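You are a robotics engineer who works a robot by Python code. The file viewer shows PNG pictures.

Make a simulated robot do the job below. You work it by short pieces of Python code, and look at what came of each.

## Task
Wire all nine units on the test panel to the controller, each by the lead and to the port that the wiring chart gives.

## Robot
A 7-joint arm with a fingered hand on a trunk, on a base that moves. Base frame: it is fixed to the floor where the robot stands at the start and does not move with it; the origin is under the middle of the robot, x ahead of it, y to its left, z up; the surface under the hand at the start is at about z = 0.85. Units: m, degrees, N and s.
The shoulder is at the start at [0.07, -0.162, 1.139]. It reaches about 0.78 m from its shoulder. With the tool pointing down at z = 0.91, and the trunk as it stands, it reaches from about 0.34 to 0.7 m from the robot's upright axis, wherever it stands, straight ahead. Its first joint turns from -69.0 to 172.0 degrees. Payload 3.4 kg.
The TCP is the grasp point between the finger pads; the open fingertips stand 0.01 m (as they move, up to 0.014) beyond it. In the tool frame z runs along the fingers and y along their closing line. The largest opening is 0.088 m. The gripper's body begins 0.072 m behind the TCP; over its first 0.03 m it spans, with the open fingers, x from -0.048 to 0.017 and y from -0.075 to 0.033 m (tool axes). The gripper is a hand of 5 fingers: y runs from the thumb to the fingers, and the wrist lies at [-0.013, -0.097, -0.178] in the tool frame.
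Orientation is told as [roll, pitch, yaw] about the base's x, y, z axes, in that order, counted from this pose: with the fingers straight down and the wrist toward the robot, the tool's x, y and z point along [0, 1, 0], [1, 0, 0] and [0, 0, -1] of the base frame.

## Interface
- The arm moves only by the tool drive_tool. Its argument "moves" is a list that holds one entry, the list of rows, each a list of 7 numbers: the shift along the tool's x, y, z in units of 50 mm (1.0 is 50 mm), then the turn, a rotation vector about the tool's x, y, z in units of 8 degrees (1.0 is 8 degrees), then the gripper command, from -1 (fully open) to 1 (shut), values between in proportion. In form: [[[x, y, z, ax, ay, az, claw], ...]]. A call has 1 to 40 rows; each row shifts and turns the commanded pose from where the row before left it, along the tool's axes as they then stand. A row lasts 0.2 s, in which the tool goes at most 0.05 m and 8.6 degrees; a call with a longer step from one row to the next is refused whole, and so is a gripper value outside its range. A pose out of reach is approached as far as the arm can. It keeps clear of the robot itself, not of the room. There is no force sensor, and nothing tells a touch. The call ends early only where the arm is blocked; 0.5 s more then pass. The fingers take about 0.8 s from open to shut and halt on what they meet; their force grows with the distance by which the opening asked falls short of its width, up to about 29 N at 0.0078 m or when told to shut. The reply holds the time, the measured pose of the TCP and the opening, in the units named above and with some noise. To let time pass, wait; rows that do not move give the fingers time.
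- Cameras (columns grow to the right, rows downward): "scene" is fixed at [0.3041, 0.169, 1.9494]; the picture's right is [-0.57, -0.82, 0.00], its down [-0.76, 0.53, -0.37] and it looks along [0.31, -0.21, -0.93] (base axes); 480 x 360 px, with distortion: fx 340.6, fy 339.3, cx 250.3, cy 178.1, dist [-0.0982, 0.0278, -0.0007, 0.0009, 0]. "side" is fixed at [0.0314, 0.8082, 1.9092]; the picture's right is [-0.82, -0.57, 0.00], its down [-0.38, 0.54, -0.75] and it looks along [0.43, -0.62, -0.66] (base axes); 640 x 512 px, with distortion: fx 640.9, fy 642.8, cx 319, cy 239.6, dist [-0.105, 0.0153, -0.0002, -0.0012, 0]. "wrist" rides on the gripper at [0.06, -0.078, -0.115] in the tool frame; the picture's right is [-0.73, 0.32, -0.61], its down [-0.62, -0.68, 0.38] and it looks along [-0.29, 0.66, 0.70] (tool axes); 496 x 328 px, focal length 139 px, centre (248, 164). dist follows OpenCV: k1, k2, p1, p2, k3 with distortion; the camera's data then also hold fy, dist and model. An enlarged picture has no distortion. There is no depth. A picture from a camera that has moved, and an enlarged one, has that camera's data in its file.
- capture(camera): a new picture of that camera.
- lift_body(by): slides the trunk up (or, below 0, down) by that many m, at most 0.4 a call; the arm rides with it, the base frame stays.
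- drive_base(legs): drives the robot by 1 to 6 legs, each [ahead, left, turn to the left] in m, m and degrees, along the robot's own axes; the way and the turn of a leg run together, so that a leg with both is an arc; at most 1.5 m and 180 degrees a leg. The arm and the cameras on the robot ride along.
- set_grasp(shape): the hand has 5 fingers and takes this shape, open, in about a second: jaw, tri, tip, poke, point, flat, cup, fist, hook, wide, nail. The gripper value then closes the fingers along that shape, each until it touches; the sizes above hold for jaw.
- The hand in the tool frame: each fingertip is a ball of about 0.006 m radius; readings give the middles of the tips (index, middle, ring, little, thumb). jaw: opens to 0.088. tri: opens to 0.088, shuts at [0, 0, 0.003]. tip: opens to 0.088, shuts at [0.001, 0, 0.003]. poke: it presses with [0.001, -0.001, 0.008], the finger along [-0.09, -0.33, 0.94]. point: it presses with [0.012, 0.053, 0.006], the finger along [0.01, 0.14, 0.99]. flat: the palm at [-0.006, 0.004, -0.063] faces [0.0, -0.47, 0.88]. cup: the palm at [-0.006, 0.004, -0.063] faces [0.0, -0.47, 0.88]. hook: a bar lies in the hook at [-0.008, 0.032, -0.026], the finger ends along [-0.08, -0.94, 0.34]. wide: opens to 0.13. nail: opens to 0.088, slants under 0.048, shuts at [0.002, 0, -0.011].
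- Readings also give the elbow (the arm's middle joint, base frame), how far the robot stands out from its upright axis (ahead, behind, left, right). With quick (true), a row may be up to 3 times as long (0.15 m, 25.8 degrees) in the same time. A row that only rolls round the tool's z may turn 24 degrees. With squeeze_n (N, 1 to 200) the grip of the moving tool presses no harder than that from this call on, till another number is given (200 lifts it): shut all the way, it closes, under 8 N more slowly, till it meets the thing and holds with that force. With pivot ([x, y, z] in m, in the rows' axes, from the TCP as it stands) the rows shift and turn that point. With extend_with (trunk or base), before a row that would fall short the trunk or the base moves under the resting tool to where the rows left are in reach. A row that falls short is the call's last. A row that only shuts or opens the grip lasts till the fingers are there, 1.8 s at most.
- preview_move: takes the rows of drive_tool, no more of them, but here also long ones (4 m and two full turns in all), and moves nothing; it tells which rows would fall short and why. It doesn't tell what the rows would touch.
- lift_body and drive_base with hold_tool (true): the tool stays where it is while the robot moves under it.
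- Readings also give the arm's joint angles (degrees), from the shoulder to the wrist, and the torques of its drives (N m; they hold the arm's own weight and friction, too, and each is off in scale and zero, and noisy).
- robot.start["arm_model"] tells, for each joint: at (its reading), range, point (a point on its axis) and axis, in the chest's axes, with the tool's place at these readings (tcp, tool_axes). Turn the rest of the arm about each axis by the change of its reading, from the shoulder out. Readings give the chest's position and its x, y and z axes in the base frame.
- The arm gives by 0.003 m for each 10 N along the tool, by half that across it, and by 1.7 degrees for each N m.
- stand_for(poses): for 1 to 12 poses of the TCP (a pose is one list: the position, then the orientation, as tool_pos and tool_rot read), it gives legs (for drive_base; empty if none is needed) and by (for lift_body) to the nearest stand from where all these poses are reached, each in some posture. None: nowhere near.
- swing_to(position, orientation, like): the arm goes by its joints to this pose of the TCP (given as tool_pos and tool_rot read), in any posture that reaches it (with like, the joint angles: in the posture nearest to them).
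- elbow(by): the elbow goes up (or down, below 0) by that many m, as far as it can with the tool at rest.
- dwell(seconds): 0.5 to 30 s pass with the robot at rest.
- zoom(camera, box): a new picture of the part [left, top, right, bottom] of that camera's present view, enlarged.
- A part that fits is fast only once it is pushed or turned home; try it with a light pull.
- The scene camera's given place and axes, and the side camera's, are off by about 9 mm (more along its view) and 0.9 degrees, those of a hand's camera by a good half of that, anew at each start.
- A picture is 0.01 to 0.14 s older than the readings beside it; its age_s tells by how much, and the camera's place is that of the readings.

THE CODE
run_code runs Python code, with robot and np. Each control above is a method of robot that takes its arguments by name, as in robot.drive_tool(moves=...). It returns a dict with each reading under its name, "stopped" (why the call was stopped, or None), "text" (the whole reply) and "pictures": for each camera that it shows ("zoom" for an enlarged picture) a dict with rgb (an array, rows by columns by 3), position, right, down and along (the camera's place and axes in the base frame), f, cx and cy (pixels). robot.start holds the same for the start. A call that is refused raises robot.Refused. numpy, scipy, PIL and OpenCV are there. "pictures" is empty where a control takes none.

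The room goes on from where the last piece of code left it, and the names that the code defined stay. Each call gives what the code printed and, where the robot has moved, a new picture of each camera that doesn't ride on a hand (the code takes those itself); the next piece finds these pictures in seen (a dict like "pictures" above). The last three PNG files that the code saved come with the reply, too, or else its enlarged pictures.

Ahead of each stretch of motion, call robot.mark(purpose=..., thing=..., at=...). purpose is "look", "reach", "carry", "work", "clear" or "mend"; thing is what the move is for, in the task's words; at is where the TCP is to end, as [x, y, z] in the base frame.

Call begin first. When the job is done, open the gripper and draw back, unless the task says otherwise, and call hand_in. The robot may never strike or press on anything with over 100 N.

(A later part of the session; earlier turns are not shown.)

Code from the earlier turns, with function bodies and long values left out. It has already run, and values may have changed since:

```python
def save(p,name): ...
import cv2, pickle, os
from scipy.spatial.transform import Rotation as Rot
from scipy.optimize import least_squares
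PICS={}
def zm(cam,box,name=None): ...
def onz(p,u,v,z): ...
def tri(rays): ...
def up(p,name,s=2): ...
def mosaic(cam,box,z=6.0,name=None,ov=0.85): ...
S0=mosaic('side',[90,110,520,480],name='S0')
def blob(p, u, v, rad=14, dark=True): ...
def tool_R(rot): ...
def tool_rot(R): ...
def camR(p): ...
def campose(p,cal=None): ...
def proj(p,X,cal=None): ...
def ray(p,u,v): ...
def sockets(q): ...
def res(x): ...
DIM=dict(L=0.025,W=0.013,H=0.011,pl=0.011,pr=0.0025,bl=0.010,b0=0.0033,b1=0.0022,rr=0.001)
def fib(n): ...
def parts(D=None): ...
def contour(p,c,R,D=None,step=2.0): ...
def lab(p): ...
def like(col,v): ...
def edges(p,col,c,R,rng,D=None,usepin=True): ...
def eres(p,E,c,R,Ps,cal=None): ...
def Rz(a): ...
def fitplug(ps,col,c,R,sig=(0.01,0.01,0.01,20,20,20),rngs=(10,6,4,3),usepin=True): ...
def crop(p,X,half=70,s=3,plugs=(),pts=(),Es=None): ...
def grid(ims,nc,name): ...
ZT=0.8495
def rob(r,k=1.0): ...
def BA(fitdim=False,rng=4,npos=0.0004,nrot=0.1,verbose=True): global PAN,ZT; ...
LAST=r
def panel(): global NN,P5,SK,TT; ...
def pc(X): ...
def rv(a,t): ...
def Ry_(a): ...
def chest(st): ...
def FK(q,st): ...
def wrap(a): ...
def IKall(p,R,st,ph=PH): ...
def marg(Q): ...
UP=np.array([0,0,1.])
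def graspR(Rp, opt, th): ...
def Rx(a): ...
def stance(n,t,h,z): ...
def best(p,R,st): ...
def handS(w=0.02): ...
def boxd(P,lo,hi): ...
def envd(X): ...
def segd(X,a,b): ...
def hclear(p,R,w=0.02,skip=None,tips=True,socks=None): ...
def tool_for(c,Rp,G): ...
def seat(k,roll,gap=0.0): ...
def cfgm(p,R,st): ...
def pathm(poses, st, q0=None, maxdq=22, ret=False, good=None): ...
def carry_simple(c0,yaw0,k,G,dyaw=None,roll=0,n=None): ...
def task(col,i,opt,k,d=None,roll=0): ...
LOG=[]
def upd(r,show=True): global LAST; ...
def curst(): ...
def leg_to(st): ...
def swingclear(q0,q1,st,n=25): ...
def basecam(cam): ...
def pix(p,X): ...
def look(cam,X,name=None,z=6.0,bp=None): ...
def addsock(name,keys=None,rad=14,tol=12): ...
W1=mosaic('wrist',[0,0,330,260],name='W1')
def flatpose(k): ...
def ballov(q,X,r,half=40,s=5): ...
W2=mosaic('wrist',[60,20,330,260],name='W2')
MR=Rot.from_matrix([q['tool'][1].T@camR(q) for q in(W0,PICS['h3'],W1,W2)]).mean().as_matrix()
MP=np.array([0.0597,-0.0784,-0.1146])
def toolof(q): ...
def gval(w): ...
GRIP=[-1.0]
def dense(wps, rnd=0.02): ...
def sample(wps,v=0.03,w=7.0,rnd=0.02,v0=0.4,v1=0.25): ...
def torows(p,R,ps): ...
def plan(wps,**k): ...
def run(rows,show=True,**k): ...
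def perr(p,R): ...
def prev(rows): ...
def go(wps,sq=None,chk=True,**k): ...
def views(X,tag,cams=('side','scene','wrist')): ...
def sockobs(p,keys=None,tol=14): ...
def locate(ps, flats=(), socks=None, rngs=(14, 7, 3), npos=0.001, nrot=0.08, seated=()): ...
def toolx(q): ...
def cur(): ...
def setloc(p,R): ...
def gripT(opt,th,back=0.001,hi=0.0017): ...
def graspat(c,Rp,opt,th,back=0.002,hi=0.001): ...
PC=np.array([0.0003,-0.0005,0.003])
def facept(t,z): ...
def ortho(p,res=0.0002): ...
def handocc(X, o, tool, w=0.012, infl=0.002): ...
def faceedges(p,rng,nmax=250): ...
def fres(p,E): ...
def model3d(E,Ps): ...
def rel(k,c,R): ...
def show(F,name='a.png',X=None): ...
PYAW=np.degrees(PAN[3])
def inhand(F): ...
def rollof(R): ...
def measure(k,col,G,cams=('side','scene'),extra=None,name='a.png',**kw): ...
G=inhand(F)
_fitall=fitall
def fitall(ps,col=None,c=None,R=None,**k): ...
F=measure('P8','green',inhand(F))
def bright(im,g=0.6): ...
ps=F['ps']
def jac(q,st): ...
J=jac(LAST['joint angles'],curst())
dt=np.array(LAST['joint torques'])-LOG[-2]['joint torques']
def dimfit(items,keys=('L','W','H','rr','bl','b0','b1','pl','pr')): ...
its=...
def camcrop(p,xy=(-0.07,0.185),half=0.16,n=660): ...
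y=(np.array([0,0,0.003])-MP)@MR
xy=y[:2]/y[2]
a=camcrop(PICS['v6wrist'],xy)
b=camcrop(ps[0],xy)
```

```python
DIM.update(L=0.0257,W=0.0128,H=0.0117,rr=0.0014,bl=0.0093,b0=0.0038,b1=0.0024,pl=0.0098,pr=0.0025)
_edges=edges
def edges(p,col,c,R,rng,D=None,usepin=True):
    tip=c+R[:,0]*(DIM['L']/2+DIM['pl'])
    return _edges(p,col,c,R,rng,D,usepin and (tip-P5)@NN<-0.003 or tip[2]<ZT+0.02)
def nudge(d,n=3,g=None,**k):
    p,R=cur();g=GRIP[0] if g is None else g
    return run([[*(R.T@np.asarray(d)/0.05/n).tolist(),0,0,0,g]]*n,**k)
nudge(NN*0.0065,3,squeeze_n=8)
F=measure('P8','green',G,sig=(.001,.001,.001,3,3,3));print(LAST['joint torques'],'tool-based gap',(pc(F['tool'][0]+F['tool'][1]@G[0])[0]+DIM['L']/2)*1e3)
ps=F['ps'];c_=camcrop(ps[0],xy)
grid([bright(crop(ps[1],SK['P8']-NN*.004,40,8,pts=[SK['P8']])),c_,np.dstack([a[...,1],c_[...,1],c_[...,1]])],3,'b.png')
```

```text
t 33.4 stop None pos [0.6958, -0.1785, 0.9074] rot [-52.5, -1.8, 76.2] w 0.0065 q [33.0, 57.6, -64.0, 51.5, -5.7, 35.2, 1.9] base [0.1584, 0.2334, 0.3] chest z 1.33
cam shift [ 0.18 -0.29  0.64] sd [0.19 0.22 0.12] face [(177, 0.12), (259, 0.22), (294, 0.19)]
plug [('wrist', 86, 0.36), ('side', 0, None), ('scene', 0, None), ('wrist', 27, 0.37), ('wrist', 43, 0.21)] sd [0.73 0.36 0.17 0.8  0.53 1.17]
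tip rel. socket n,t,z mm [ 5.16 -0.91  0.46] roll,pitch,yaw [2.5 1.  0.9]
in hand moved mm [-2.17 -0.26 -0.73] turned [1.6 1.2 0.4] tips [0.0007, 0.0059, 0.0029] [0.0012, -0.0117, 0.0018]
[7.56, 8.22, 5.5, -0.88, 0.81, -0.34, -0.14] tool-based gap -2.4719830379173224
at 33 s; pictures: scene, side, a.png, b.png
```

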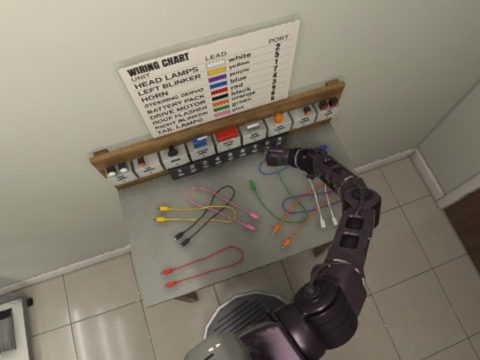

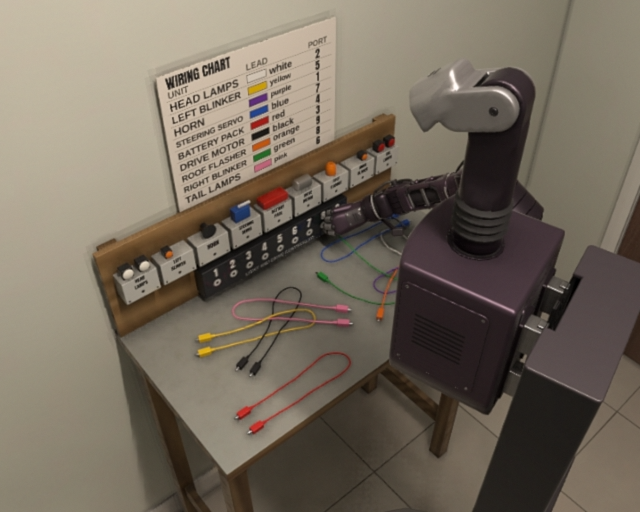

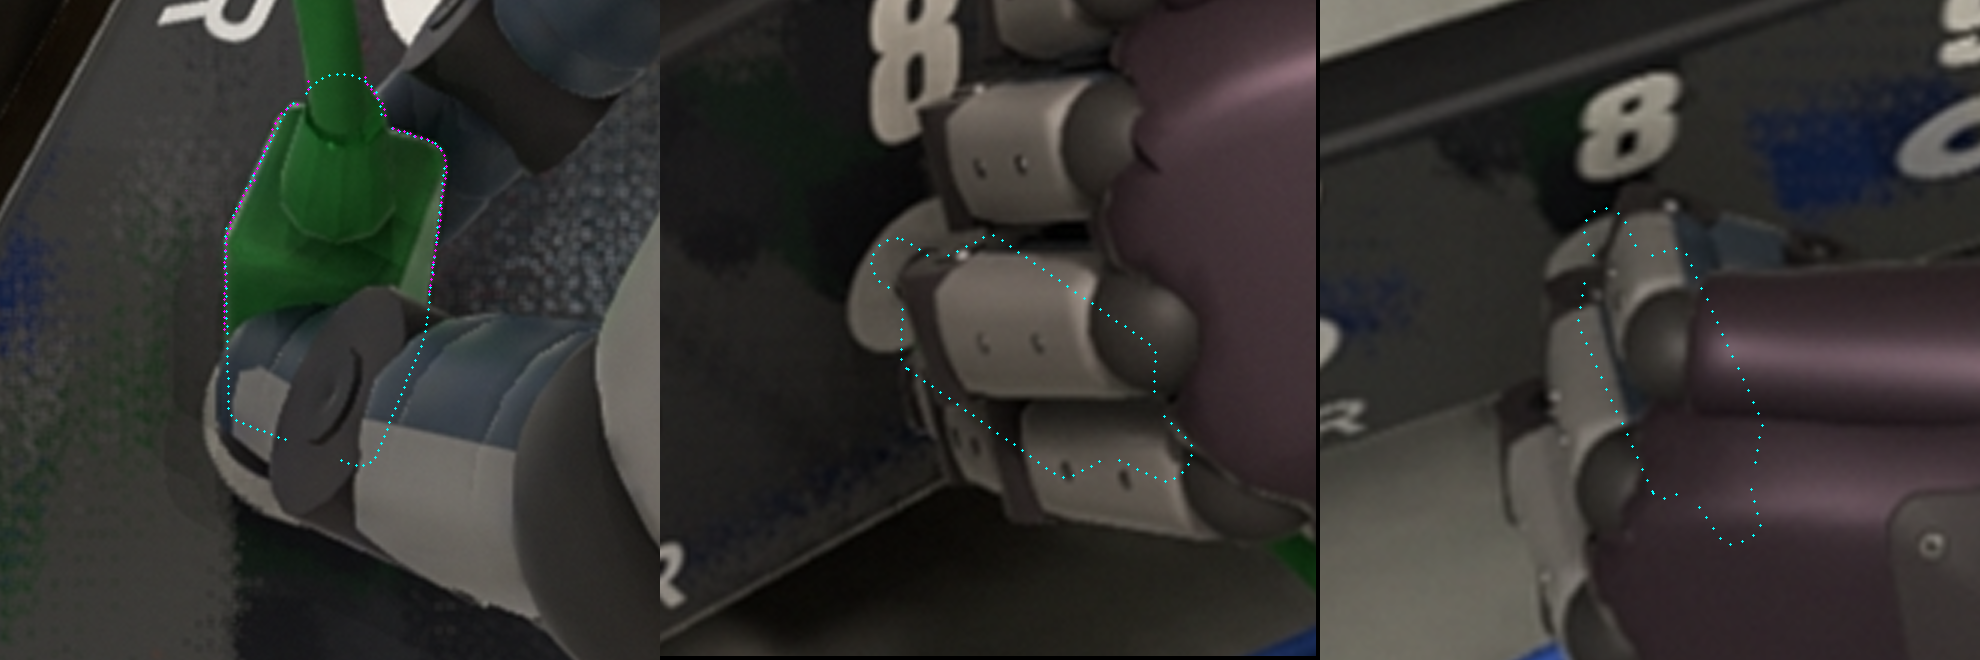

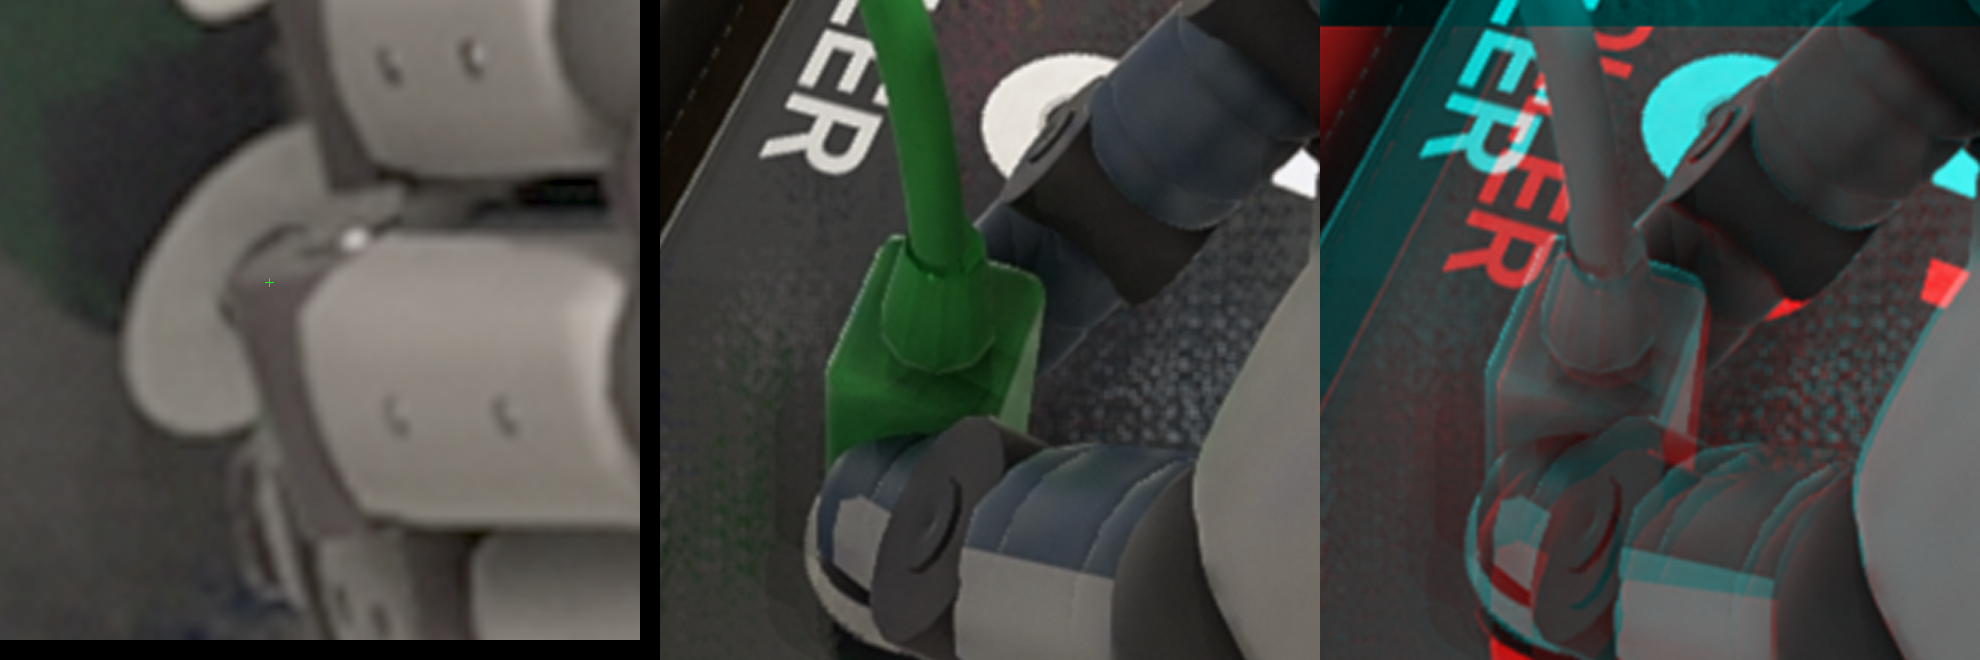

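```python
def force(ref):
    J=jac(LAST['joint angles'],curst())[:,:3]@np.c_[NN,TT,UP];dt=np.array(LAST['joint torques'])-ref;w=1/np.array([.5,.5,.4,.4,.15,.15,.1]);return np.linalg.lstsq(J*w[:,None],dt*w,rcond=None)[0].round(1)
TREF=np.array(LOG[-3]['joint torques']);print(force(TREF))
nudge(NN*0.004+TT*0.0005,2,squeeze_n=8);print('force',force(TREF))
F=measure('P8','green',G,sig=(.001,.001,.001,3,3,3));print('tool-based gap',(pc(F['tool'][0]+F['tool'][1]@G[0])[0]+DIM['L']/2)*1e3)
ps=F['ps'];c_=camcrop(ps[0],xy)
grid([bright(crop(ps[1],SK['P8']-NN*.004,40,8,pts=[SK['P8']])),c_,np.dstack([a[...,1],c_[...,1],c_[...,1]])],3,'a.png')
```

```text
[ 7.   0.5 -1. ]
t 34.3 stop None pos [0.6992, -0.1793, 0.9068] rot [-52.5, -1.6, 76.3] w 0.0065 q [33.8, 56.8, -64.4, 49.5, -6.2, 36.5, 2.3] base [0.1584, 0.2333, 0.3] chest z 1.3308
force [10.8  0.6 -2.1]
cam shift [-0.04 -1.07  0.83] sd [0.18 0.21 0.13] face [(135, 0.12), (264, 0.18), (294, 0.2)]
plug [('wrist', 82, 0.37), ('side', 0, None), ('scene', 0, None), ('wrist', 35, 0.32), ('wrist', 44, 0.27)] sd [0.72 0.34 0.18 0.89 0.53 0.98]
tip rel. socket n,t,z mm [ 6.6  -1.    0.33] roll,pitch,yaw [-0.1 -1.2  2.2]
in hand moved mm [-3.16  0.55 -1.08] turned [-1.  -1.1  1.7] tips [0.002, 0.006, 0.0033] [0.0024, -0.0098, 0.002]
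tool-based gap -0.018921446812626697
at 34 s; pictures: scene, side, a.png
```

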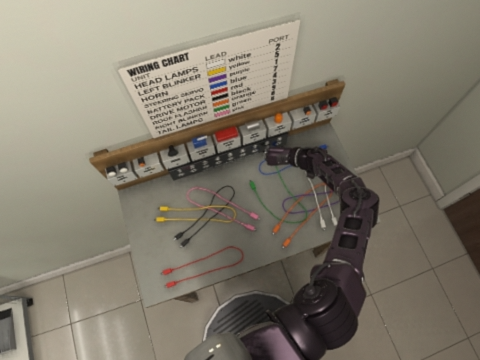

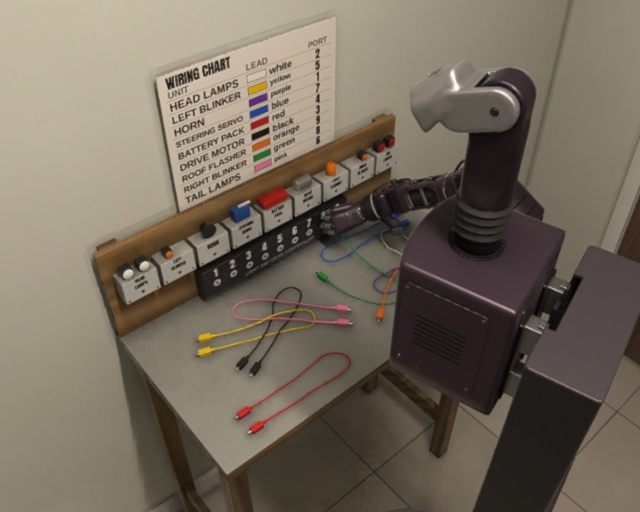

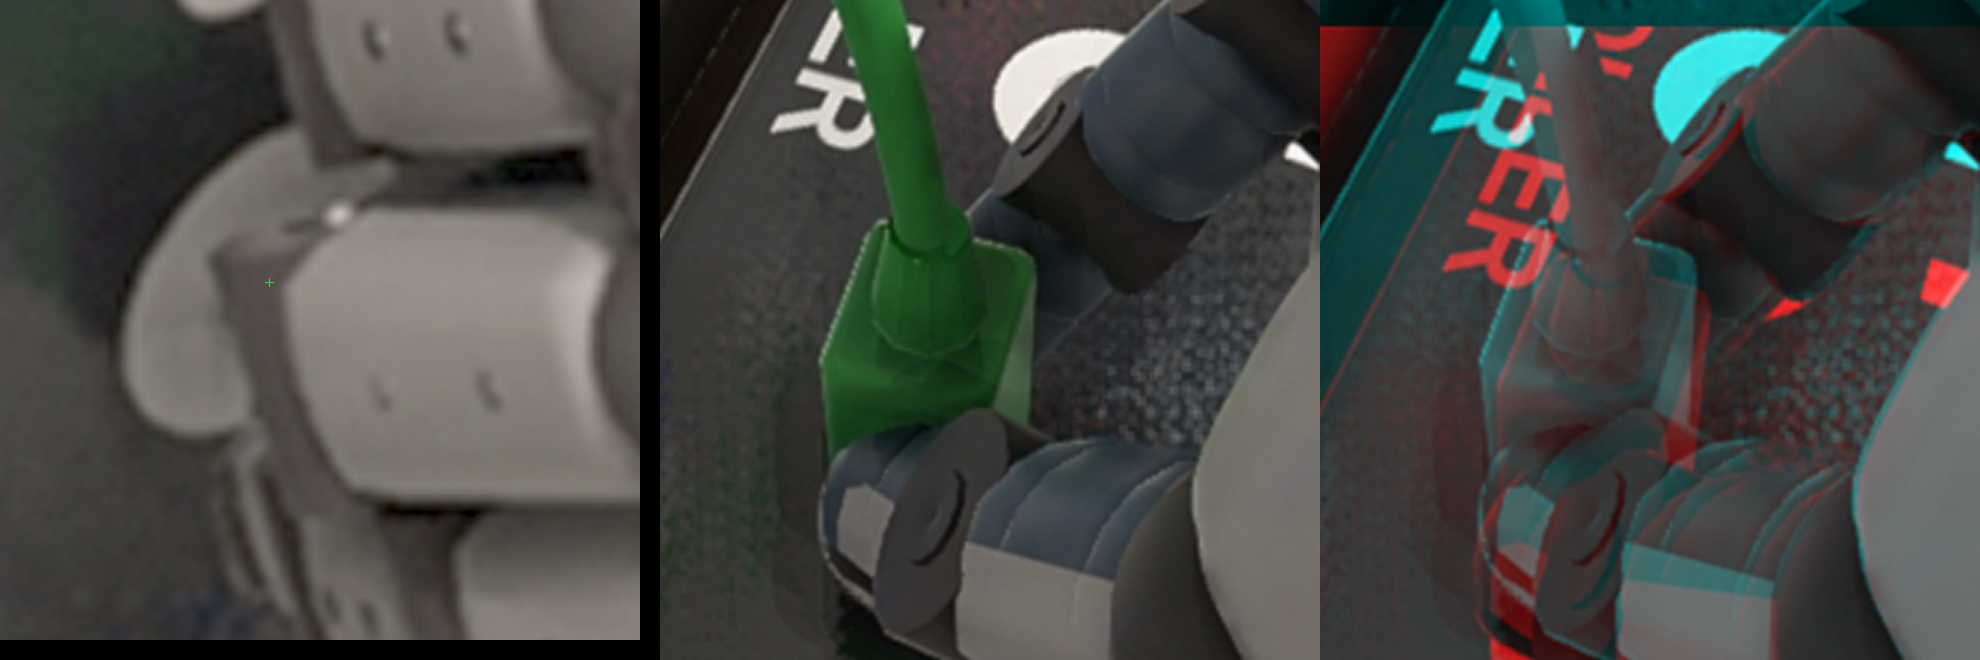

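```python
nudge(NN*0.003,2,squeeze_n=8);print('force',force(TREF))
F=measure('P8','green',inhand(F),sig=(.001,.001,.001,3,3,3));print('tool-based gap',(pc(F['tool'][0]+F['tool'][1]@G[0])[0]+DIM['L']/2)*1e3)
ps=F['ps'];c2_=camcrop(ps[0],xy)
grid([bright(crop(ps[1],SK['P8']-NN*.004,40,8,pts=[SK['P8']])),c2_,np.dstack([c_[...,1],c2_[...,1],c2_[...,1]])],3,'a.png')
```

```text
t 35.0 stop None pos [0.7028, -0.1804, 0.9062] rot [-52.7, -1.7, 76.2] w 0.0058 q [34.8, 55.9, -64.7, 47.7, -6.7, 37.1, 2.7] base [0.1586, 0.2333, 0.3] chest z 1.3303
force [ 7.8 -0.2 -1.6]
cam shift [1.24 1.01 1.82] sd [0.17 0.2  0.13] face [(161, 0.12), (255, 0.19), (286, 0.21)]
plug [('wrist', 91, 0.36), ('side', 0, None), ('scene', 0, None), ('wrist', 42, 0.36), ('wrist', 47, 0.33)] sd [0.78 0.35 0.22 0.83 0.47 0.94]
tip rel. socket n,t,z mm [ 8.94 -2.36 -0.79] roll,pitch,yaw [-3.1 -1.3  1.4]
in hand moved mm [-3.05  1.61 -1.04] turned [-2.9  0.1 -0.7] tips [0.002, 0.005, 0.0026] [0.0003, -0.0105, 0.0023]
tool-based gap 5.389589880229036
at 35 s; pictures: scene, side, a.png
```

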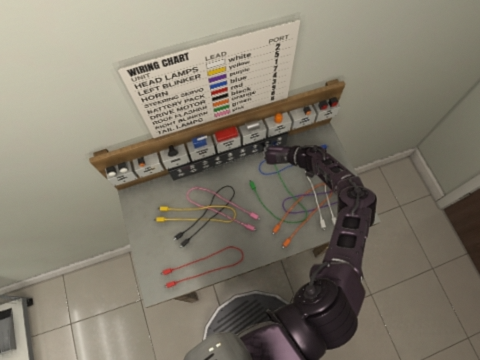

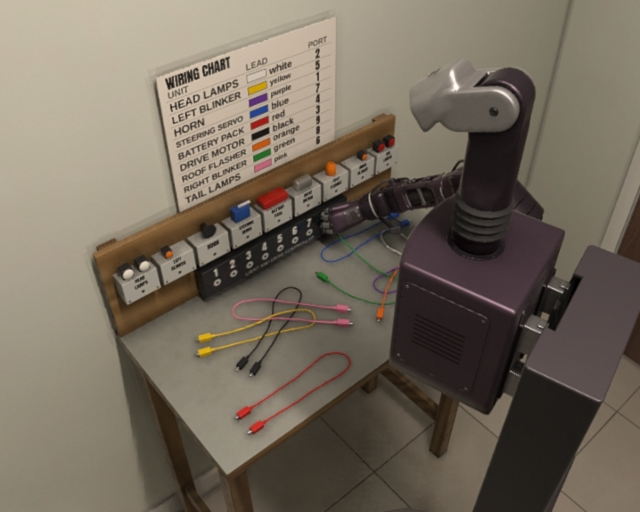

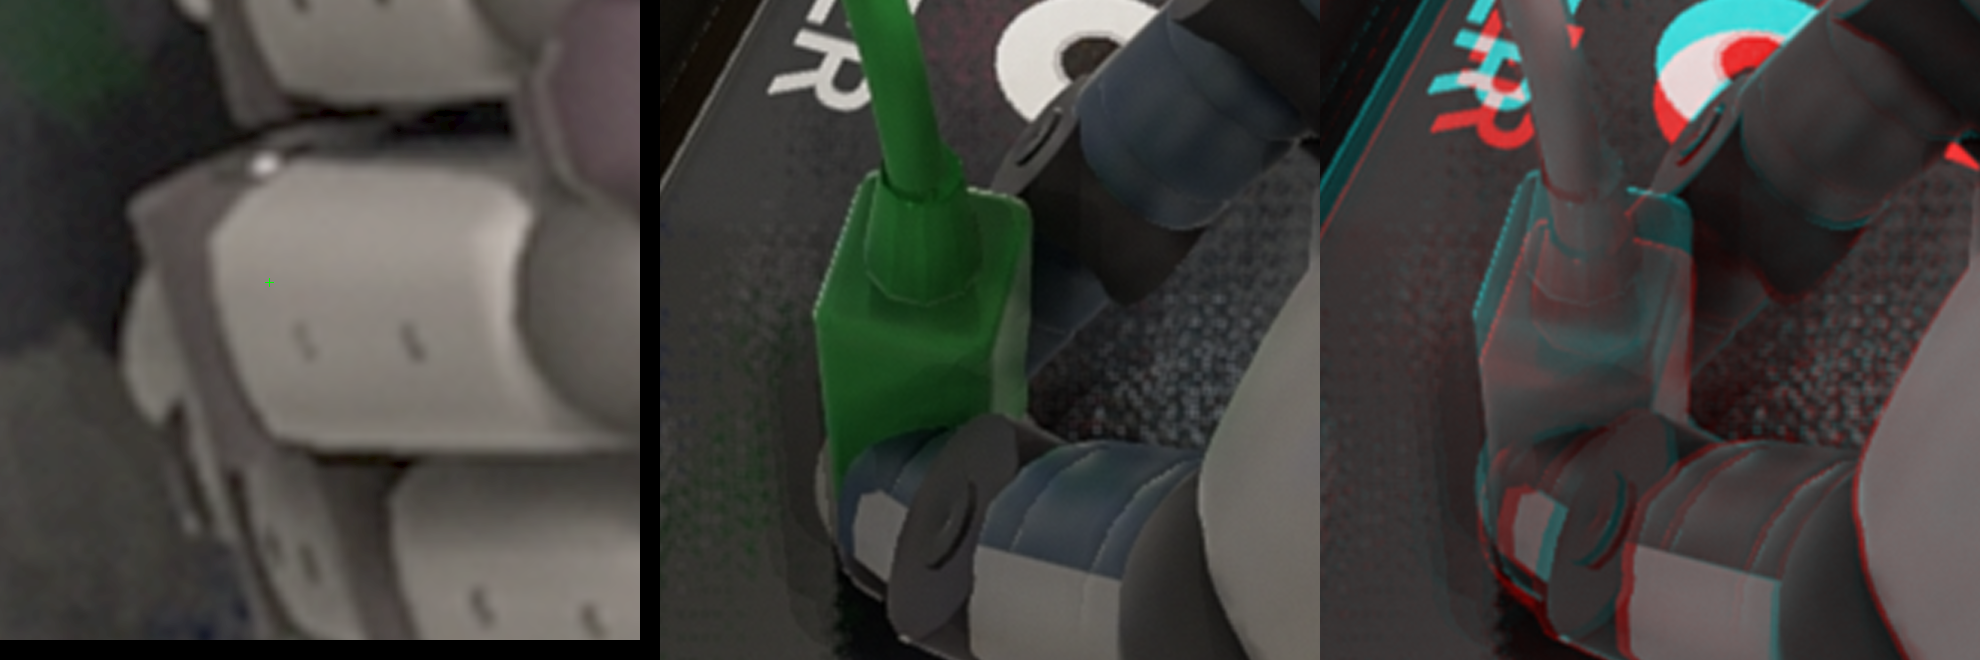

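```python
def depthfit(ps,k,col,gap0=0.004,roll=0,tilt=3):
    out=None
    for g in(gap0,):
        c,R=seat(k,roll,g);F=fitall(ps,col,c,R,sig=(.01,.0002,.0002,10,tilt,tilt),rngs=(16,10,6,3,2.5),quiet=True)
        front=F['c']+F['R'][:,0]*DIM['L']/2;d=(pc(front)-pc(SK[k]))*1e3
        print(k,'front face n,t,z mm',d.round(2),'rpy',Rot.from_matrix(Rz(-PYAW)@F['R']).as_euler('xyz',degrees=True).round(1),'sd',F['sd'][0].round(2),[(p['cam'],len(E),round(float(np.median(np.abs(eres(p,E,F['c'],F['R'],parts())))),2)) for p,E in F['Es'] if len(E)])
    F['gap']=-d[0];return F
F2=depthfit(F['ps'],'P8','green',0.004);show(F2)
F3=depthfit(F['ps'],'P8','green',0.001)
```

```text
P8 front face n,t,z mm [-4.11 -0.14  0.08] rpy [-2.4 -1.6  2.2] sd 0.49 [('wrist', 94, 0.29), ('wrist', 37, 0.21), ('wrist', 47, 0.27)]
P8 front face n,t,z mm [-4.98  0.74  0.39] rpy [-3.6 -1.8  1.8] sd 0.47 [('wrist', 94, 0.26), ('wrist', 39, 0.16), ('wrist', 47, 0.15)]
at 35 s; pictures: a.png
```

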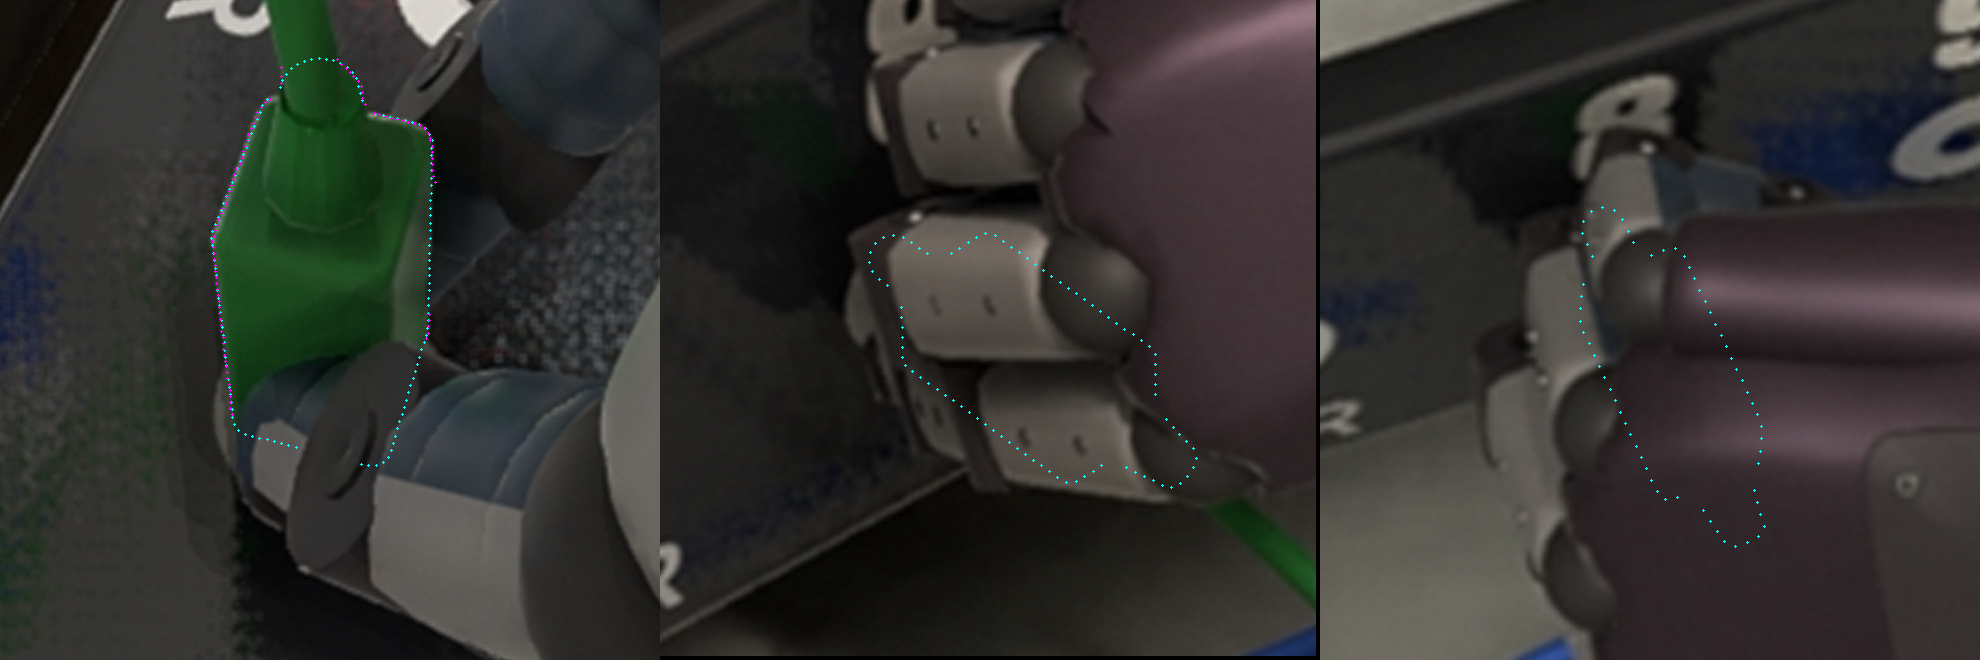

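```python
robot.mark(purpose='work',thing='plug of the green lead, press home in port 8',at=[float(a) for a in cur()[0]])
p,R=cur();d1=R.T@(-NN*0.004)/.05;d2=R.T@(-NN*0.005)/.05
run([[*d1.tolist(),0,0,0,1.0],[0,0,0,0,0,0,gval(.026)],[*d2.tolist(),0,0,0,gval(.026)],[*d2.tolist(),0,0,0,gval(.026)]]);print(LAST['fingertips'],force(TREF))
def pics(k,X=None,cams=('side','scene')):
    bp=basecam('wrist');X=SK[k]-NN*.015 if X is None else X
    return [look('wrist',X,z=5,bp=bp)]+[look(cm,X) for cm in cams]+[look('wrist',Y,z=4,bp=bp) for Y in(SK[k]-TT*0.1,SK[k]+TT*0.03-UP*.01)]
ps=pics('P8');F2=depthfit(ps,'P8','green',0.005);show(F2);p,R=F2['tool'];setloc(p,R);print('pinch in plug frame',(p+R@PC-F2['c'])@F2['R'])
```

```text
t 37.0 stop None pos [0.6937, -0.1753, 0.9067] rot [-52.7, -1.6, 76.0] w 0.0249 q [31.6, 58.5, -63.1, 53.7, -5.1, 34.0, 1.2] base [0.1585, 0.2333, 0.3] chest z 1.3301
[[-0.0003, 0.019, 0.0029], [-0.0067, -0.003, -0.0399], [-0.0221, -0.0057, -0.0464], [-0.0298, -0.0067, -0.0519], [-0.0002, -0.0197, 0.0033]] [ 0.6 -0.   0. ]
P8 front face n,t,z mm [-4.43 -0.42  0.16] rpy [-2.4 -1.3  2.2] sd 0.57 [('wrist', 87, 0.37), ('wrist', 33, 0.2), ('wrist', 50, 0.22)]
pinch in plug frame [-0.0046  0.0033  0.0022]
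at 37 s; pictures: scene, side, a.png
```

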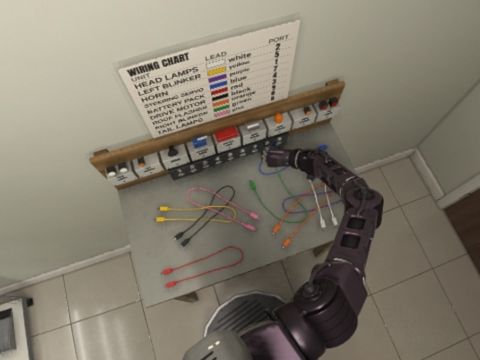

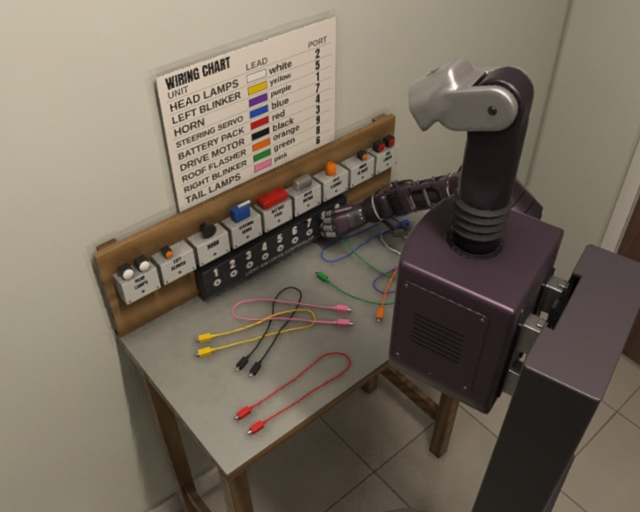

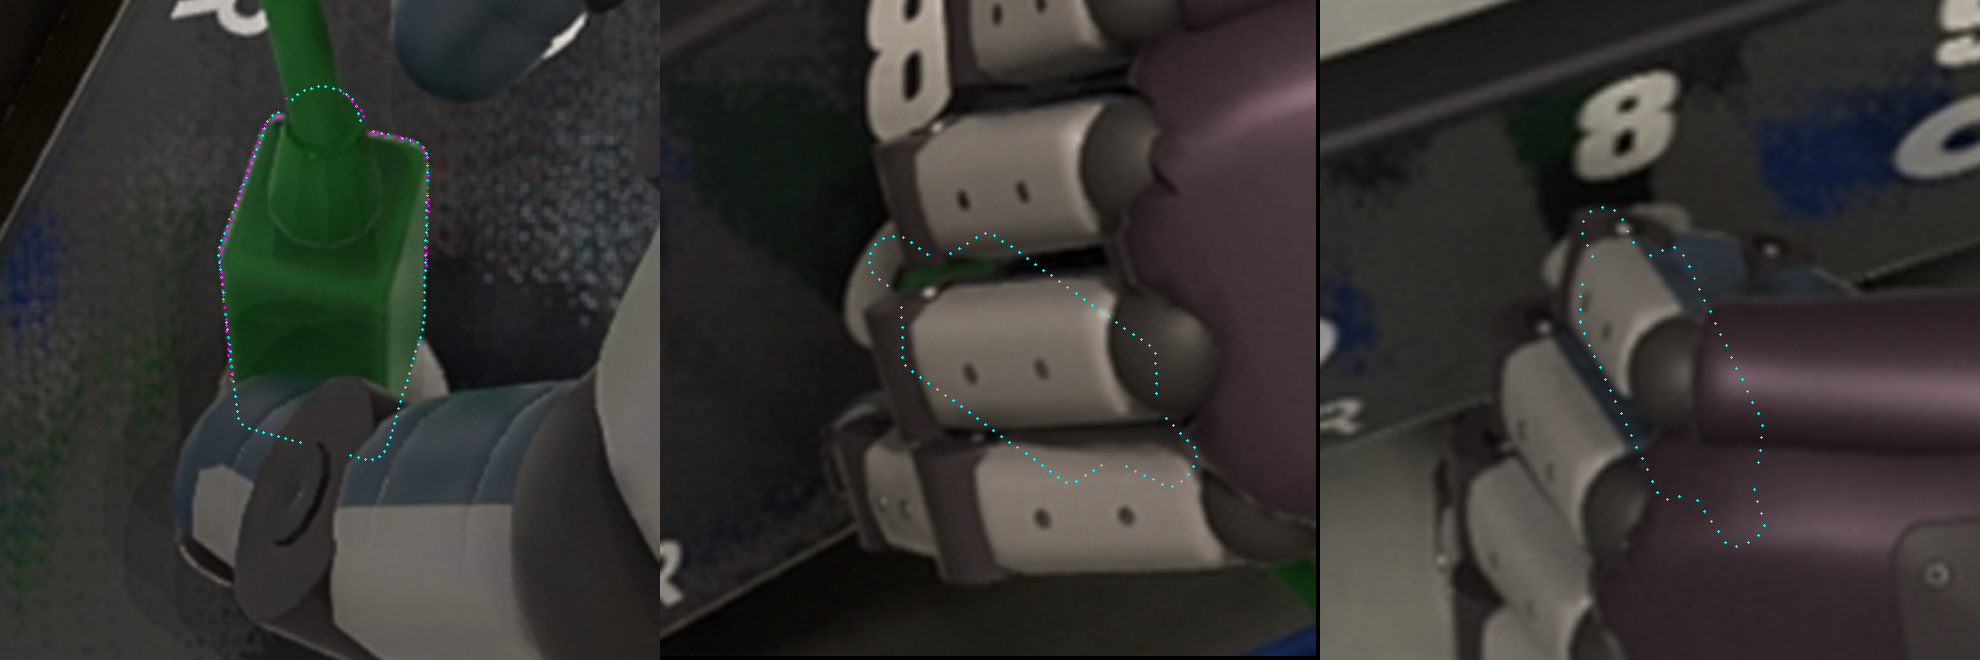

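```python
PC=np.array([0.001,-0.0025,0.003])
def rear(F):return (pc(F['c']-F['R'][:,0]*DIM['L']/2))
def axisfit(ps,k,col,gap0,roll=0):
    c,R=seat(k,roll,gap0);F=fitall(ps,col,c,R,sig=(.01,.00005,.00005,10,.2,.2),rngs=(16,10,6,3,2.5),quiet=True);F['gap']=-(pc(F['c'])[0]+DIM['L']/2)*1e3;print('gap on axis %.2f'%F['gap'],'roll %.1f'%rollof(F['R']),[(p['cam'],len(E),round(float(np.median(np.abs(eres(p,E,F['c'],F['R'],parts())))),2)) for p,E in F['Es'] if len(E)]);return F
axisfit(ps,'P8','green',0.003)
d=R.T@(TT*0.001-UP*0.0017-NN*0.001)/.05
run([[*d.tolist(),0,0,0,gval(.026)],[0,0,0,0,0,0,1.0]],squeeze_n=22);print(LAST['fingertips'],force(TREF))
ps=pics('P8');F2=axisfit(ps,'P8','green',0.003)
nudge(NN*0.009,4);print(LAST['fingertips'],force(TREF))
ps=pics('P8');F2=axisfit(ps,'P8','green',0.002);show(F2);p,R=F2['tool'];print('pinch in plug frame',(p+R@PC-F2['c'])@F2['R'])
```

```text
gap on axis 4.89 roll -3.0 [('wrist', 88, 0.55), ('wrist', 30, 0.57), ('wrist', 50, 0.42)]
t 39.3 stop None pos [0.6922, -0.1771, 0.9044] rot [-52.7, -1.6, 76.0] w 0.0063 q [31.3, 58.4, -62.9, 53.5, -5.0, 34.2, 0.9] base [0.1585, 0.2333, 0.3] chest z 1.3301
[[0.0008, 0.0095, 0.0027], [-0.0073, -0.0028, -0.0478], [-0.0206, -0.0059, -0.0527], [-0.0298, -0.0061, -0.0591], [0.0001, -0.0099, 0.0023]] [ 1.5 -2.3  0. ]
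gap on axis 8.37 roll -4.0 [('wrist', 69, 0.43), ('side', 2, 0.15), ('wrist', 36, 0.3), ('wrist', 33, 0.34)]
t 40.5 stop None pos [0.6943, -0.1779, 0.9059] rot [-52.4, -1.7, 76.4] w 0.0064 q [32.9, 57.2, -63.8, 50.6, -6.0, 35.9, 2.0] base [0.1583, 0.2334, 0.3] chest z 1.3299
[[0.0014, 0.0072, 0.0028], [-0.0068, -0.0013, -0.0493], [-0.0206, -0.0033, -0.0542], [-0.0318, -0.005, -0.0595], [0.0033, -0.0093, 0.0021]] [12.3  0.6 -1.6]
gap on axis 8.48 roll 8.1 [('wrist', 60, 0.55), ('wrist', 23, 0.27), ('wrist', 27, 0.5)]
pinch in plug frame [0.0007 0.0022 0.0001]
at 41 s; pictures: scene, side, a.png
```

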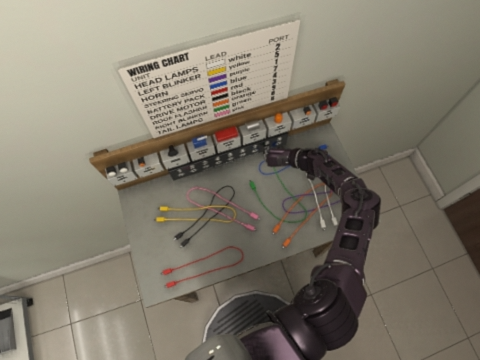

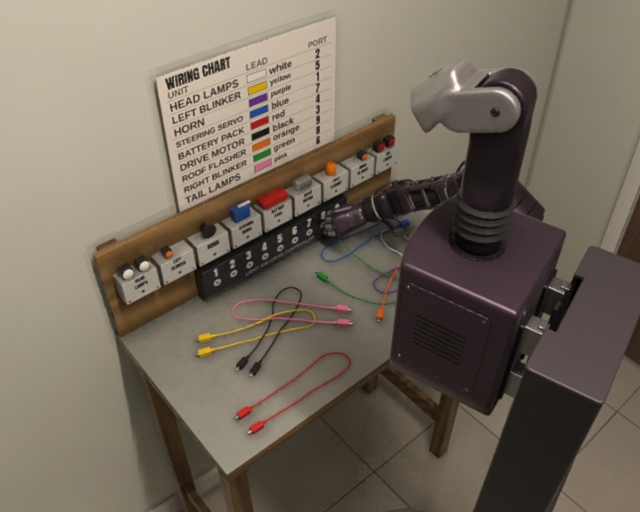

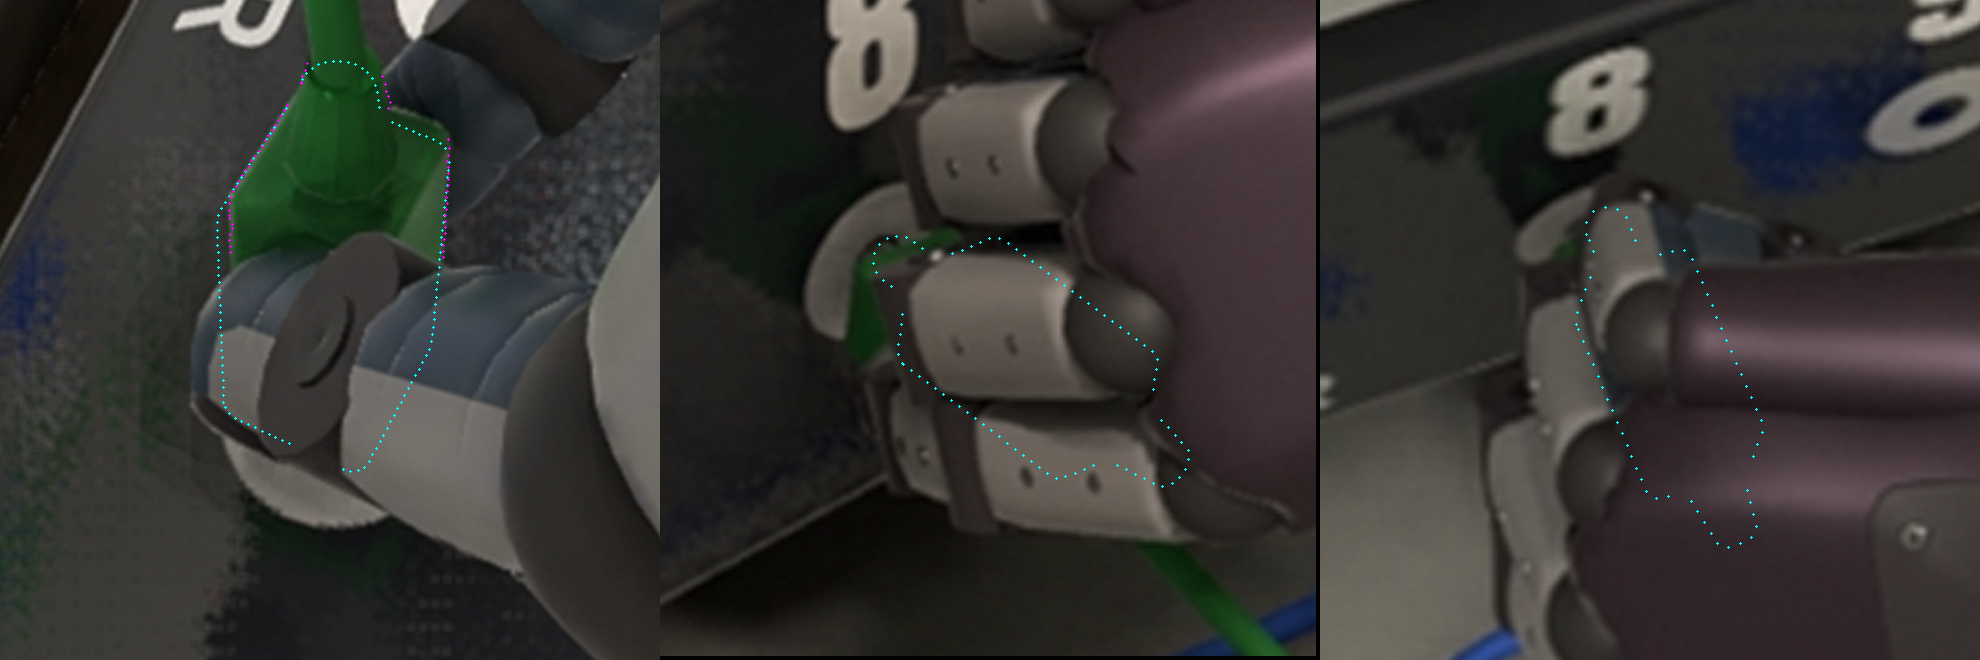

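```python
def seatfit(ps,k,col,gaps=(0.0,0.003),yaws=(-8,0,8),roll=0,pitch=0,sigp=0.001):
    best=None
    for g in gaps:
        for yw in yaws:
            R=Rz(PYAW+yw)@Rot.from_euler('y',pitch,degrees=True).as_matrix()@Rx(roll);c=SK[k]-NN*g-R[:,0]*DIM['L']/2
            F=fitall(ps,col,c,R,sig=(.003,.002,.002,10,6,6),rngs=(12,8,4,2.5),quiet=True,front=0.006)
            sc=sum((np.abs(eres(p,E,F['c'],F['R'],parts()))<0.7).sum()*(1 if p['cam']=='wrist' else 3) for p,E in F['Es'] if len(E))
            front=F['c']+F['R'][:,0]*DIM['L']/2;F['d']=(pc(front)-pc(SK[k]))*1e3;F['rpy']=Rot.from_matrix(Rz(-PYAW)@F['R']).as_euler('xyz',degrees=True)
            print(g,yw,'score',sc,'front',F['d'].round(1),'rpy',F['rpy'].round(1),[len(E) for p,E in F['Es']])
            if best is None or sc>best[0]:best=(sc,F)
    return best[1]
F2=seatfit(ps,'P8','green',roll=5);show(F2)
```

```text
0.0 -8 score 162 front [-4.  -1.   0.2] rpy [ 6.5 -2.7 -4.8] [77, 18, 0, 32, 28]
0.0 0 score 160 front [-4.1 -1.1  0.2] rpy [ 6.3 -2.6 -3.8] [66, 18, 0, 28, 28]
0.0 8 score 173 front [-4.  -0.9  0.2] rpy [ 6.6 -2.5 -4.8] [75, 18, 0, 32, 27]
0.003 -8 score 188 front [-4.  -0.8  0.2] rpy [ 6.7 -2.5 -5.2] [80, 18, 0, 36, 27]
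0.003 0 score 185 front [-4.  -0.9  0.1] rpy [ 6.7 -2.5 -5.1] [81, 18, 0, 36, 27]
0.003 8 score 177 front [-4.  -0.9  0.1] rpy [ 6.6 -2.4 -4.9] [77, 17, 0, 33, 26]
at 41 s; pictures: a.png
```

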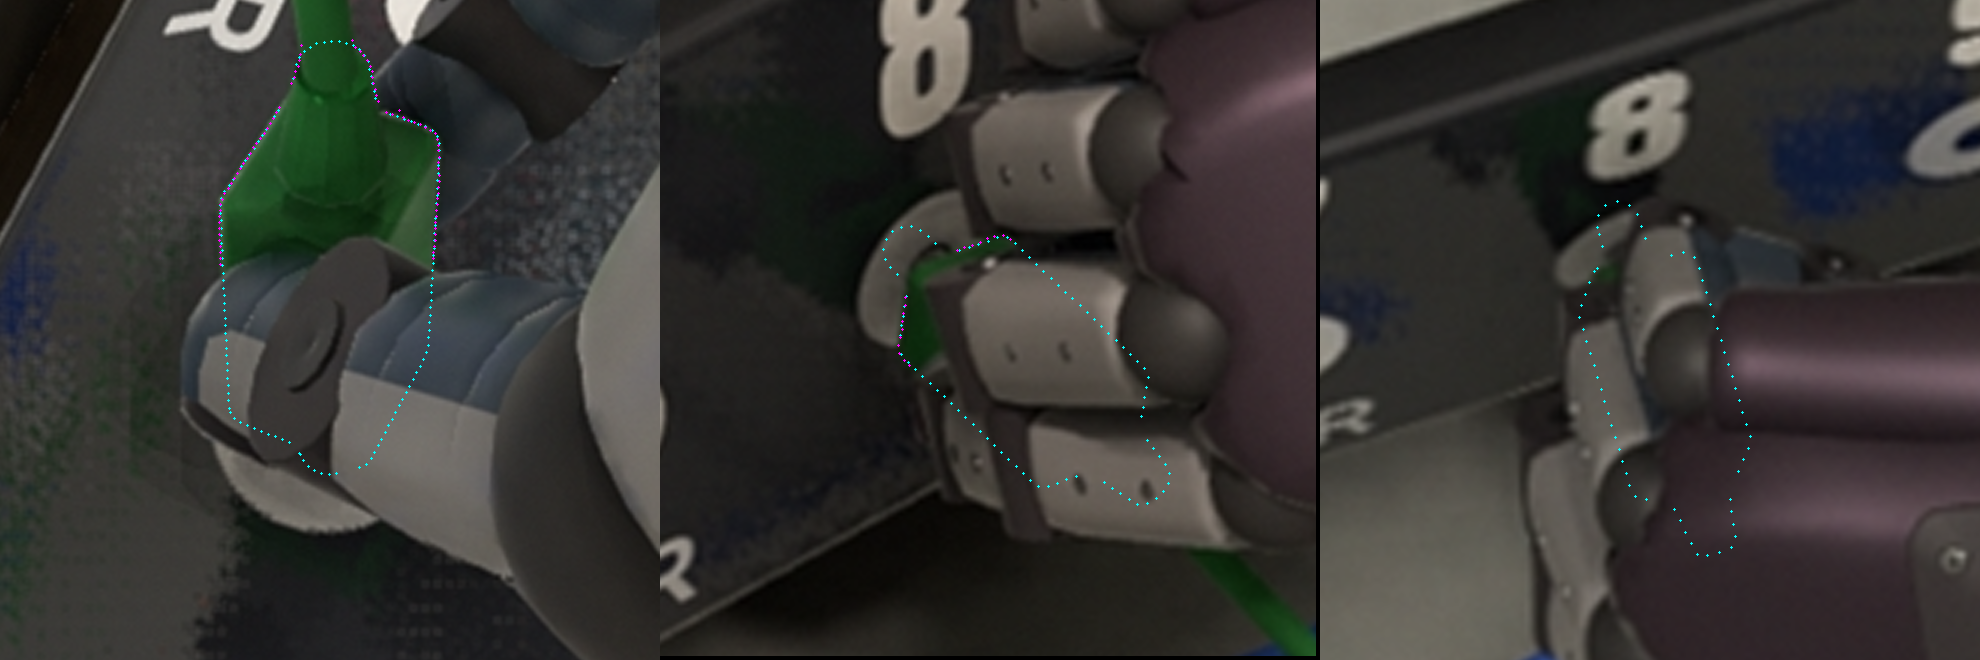

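```python
nudge(NN*0.005+TT*0.002-UP*0.0003,3);print(LAST['fingertips'],force(TREF))
ps=pics('P8');F2=seatfit(ps,'P8','green',roll=5,gaps=(0,.004),yaws=(-4,2));show(F2);p,R=F2['tool'];print('pinch in plug frame',(p+R@PC-F2['c'])@F2['R'])
```

```text
t 41.4 stop None pos [0.6972, -0.1794, 0.9067] rot [-52.5, -1.8, 76.6] w 0.0064 q [34.1, 56.1, -64.4, 47.9, -6.7, 37.6, 2.5] base [0.1585, 0.2333, 0.3] chest z 1.33
[[0.0006, 0.0084, 0.0031], [-0.0068, -0.0013, -0.0493], [-0.0206, -0.0033, -0.0542], [-0.0318, -0.005, -0.0595], [0.0031, -0.0096, 0.0016]] [16.2  0.7 -4.3]
0 -4 score 163 front [-0.7 -0.6  0.4] rpy [ 6.9 -0.3 -2.5] [80, 4, 0, 43, 36]
0 2 score 45 front [-2.7  0.2 -5.1] rpy [46.4 18.7  3.4] [32, 0, 0, 18, 20]
0.004 -4 score 162 front [-0.7 -0.6  0.3] rpy [ 6.9 -0.3 -2.4] [80, 4, 0, 43, 36]
0.004 2 score 164 front [-0.8 -0.6  0.3] rpy [ 6.8 -0.3 -2.3] [79, 4, 0, 44, 36]
pinch in plug frame [-0.0031 -0.0019  0.001 ]
at 41 s; pictures: scene, side, a.png
```

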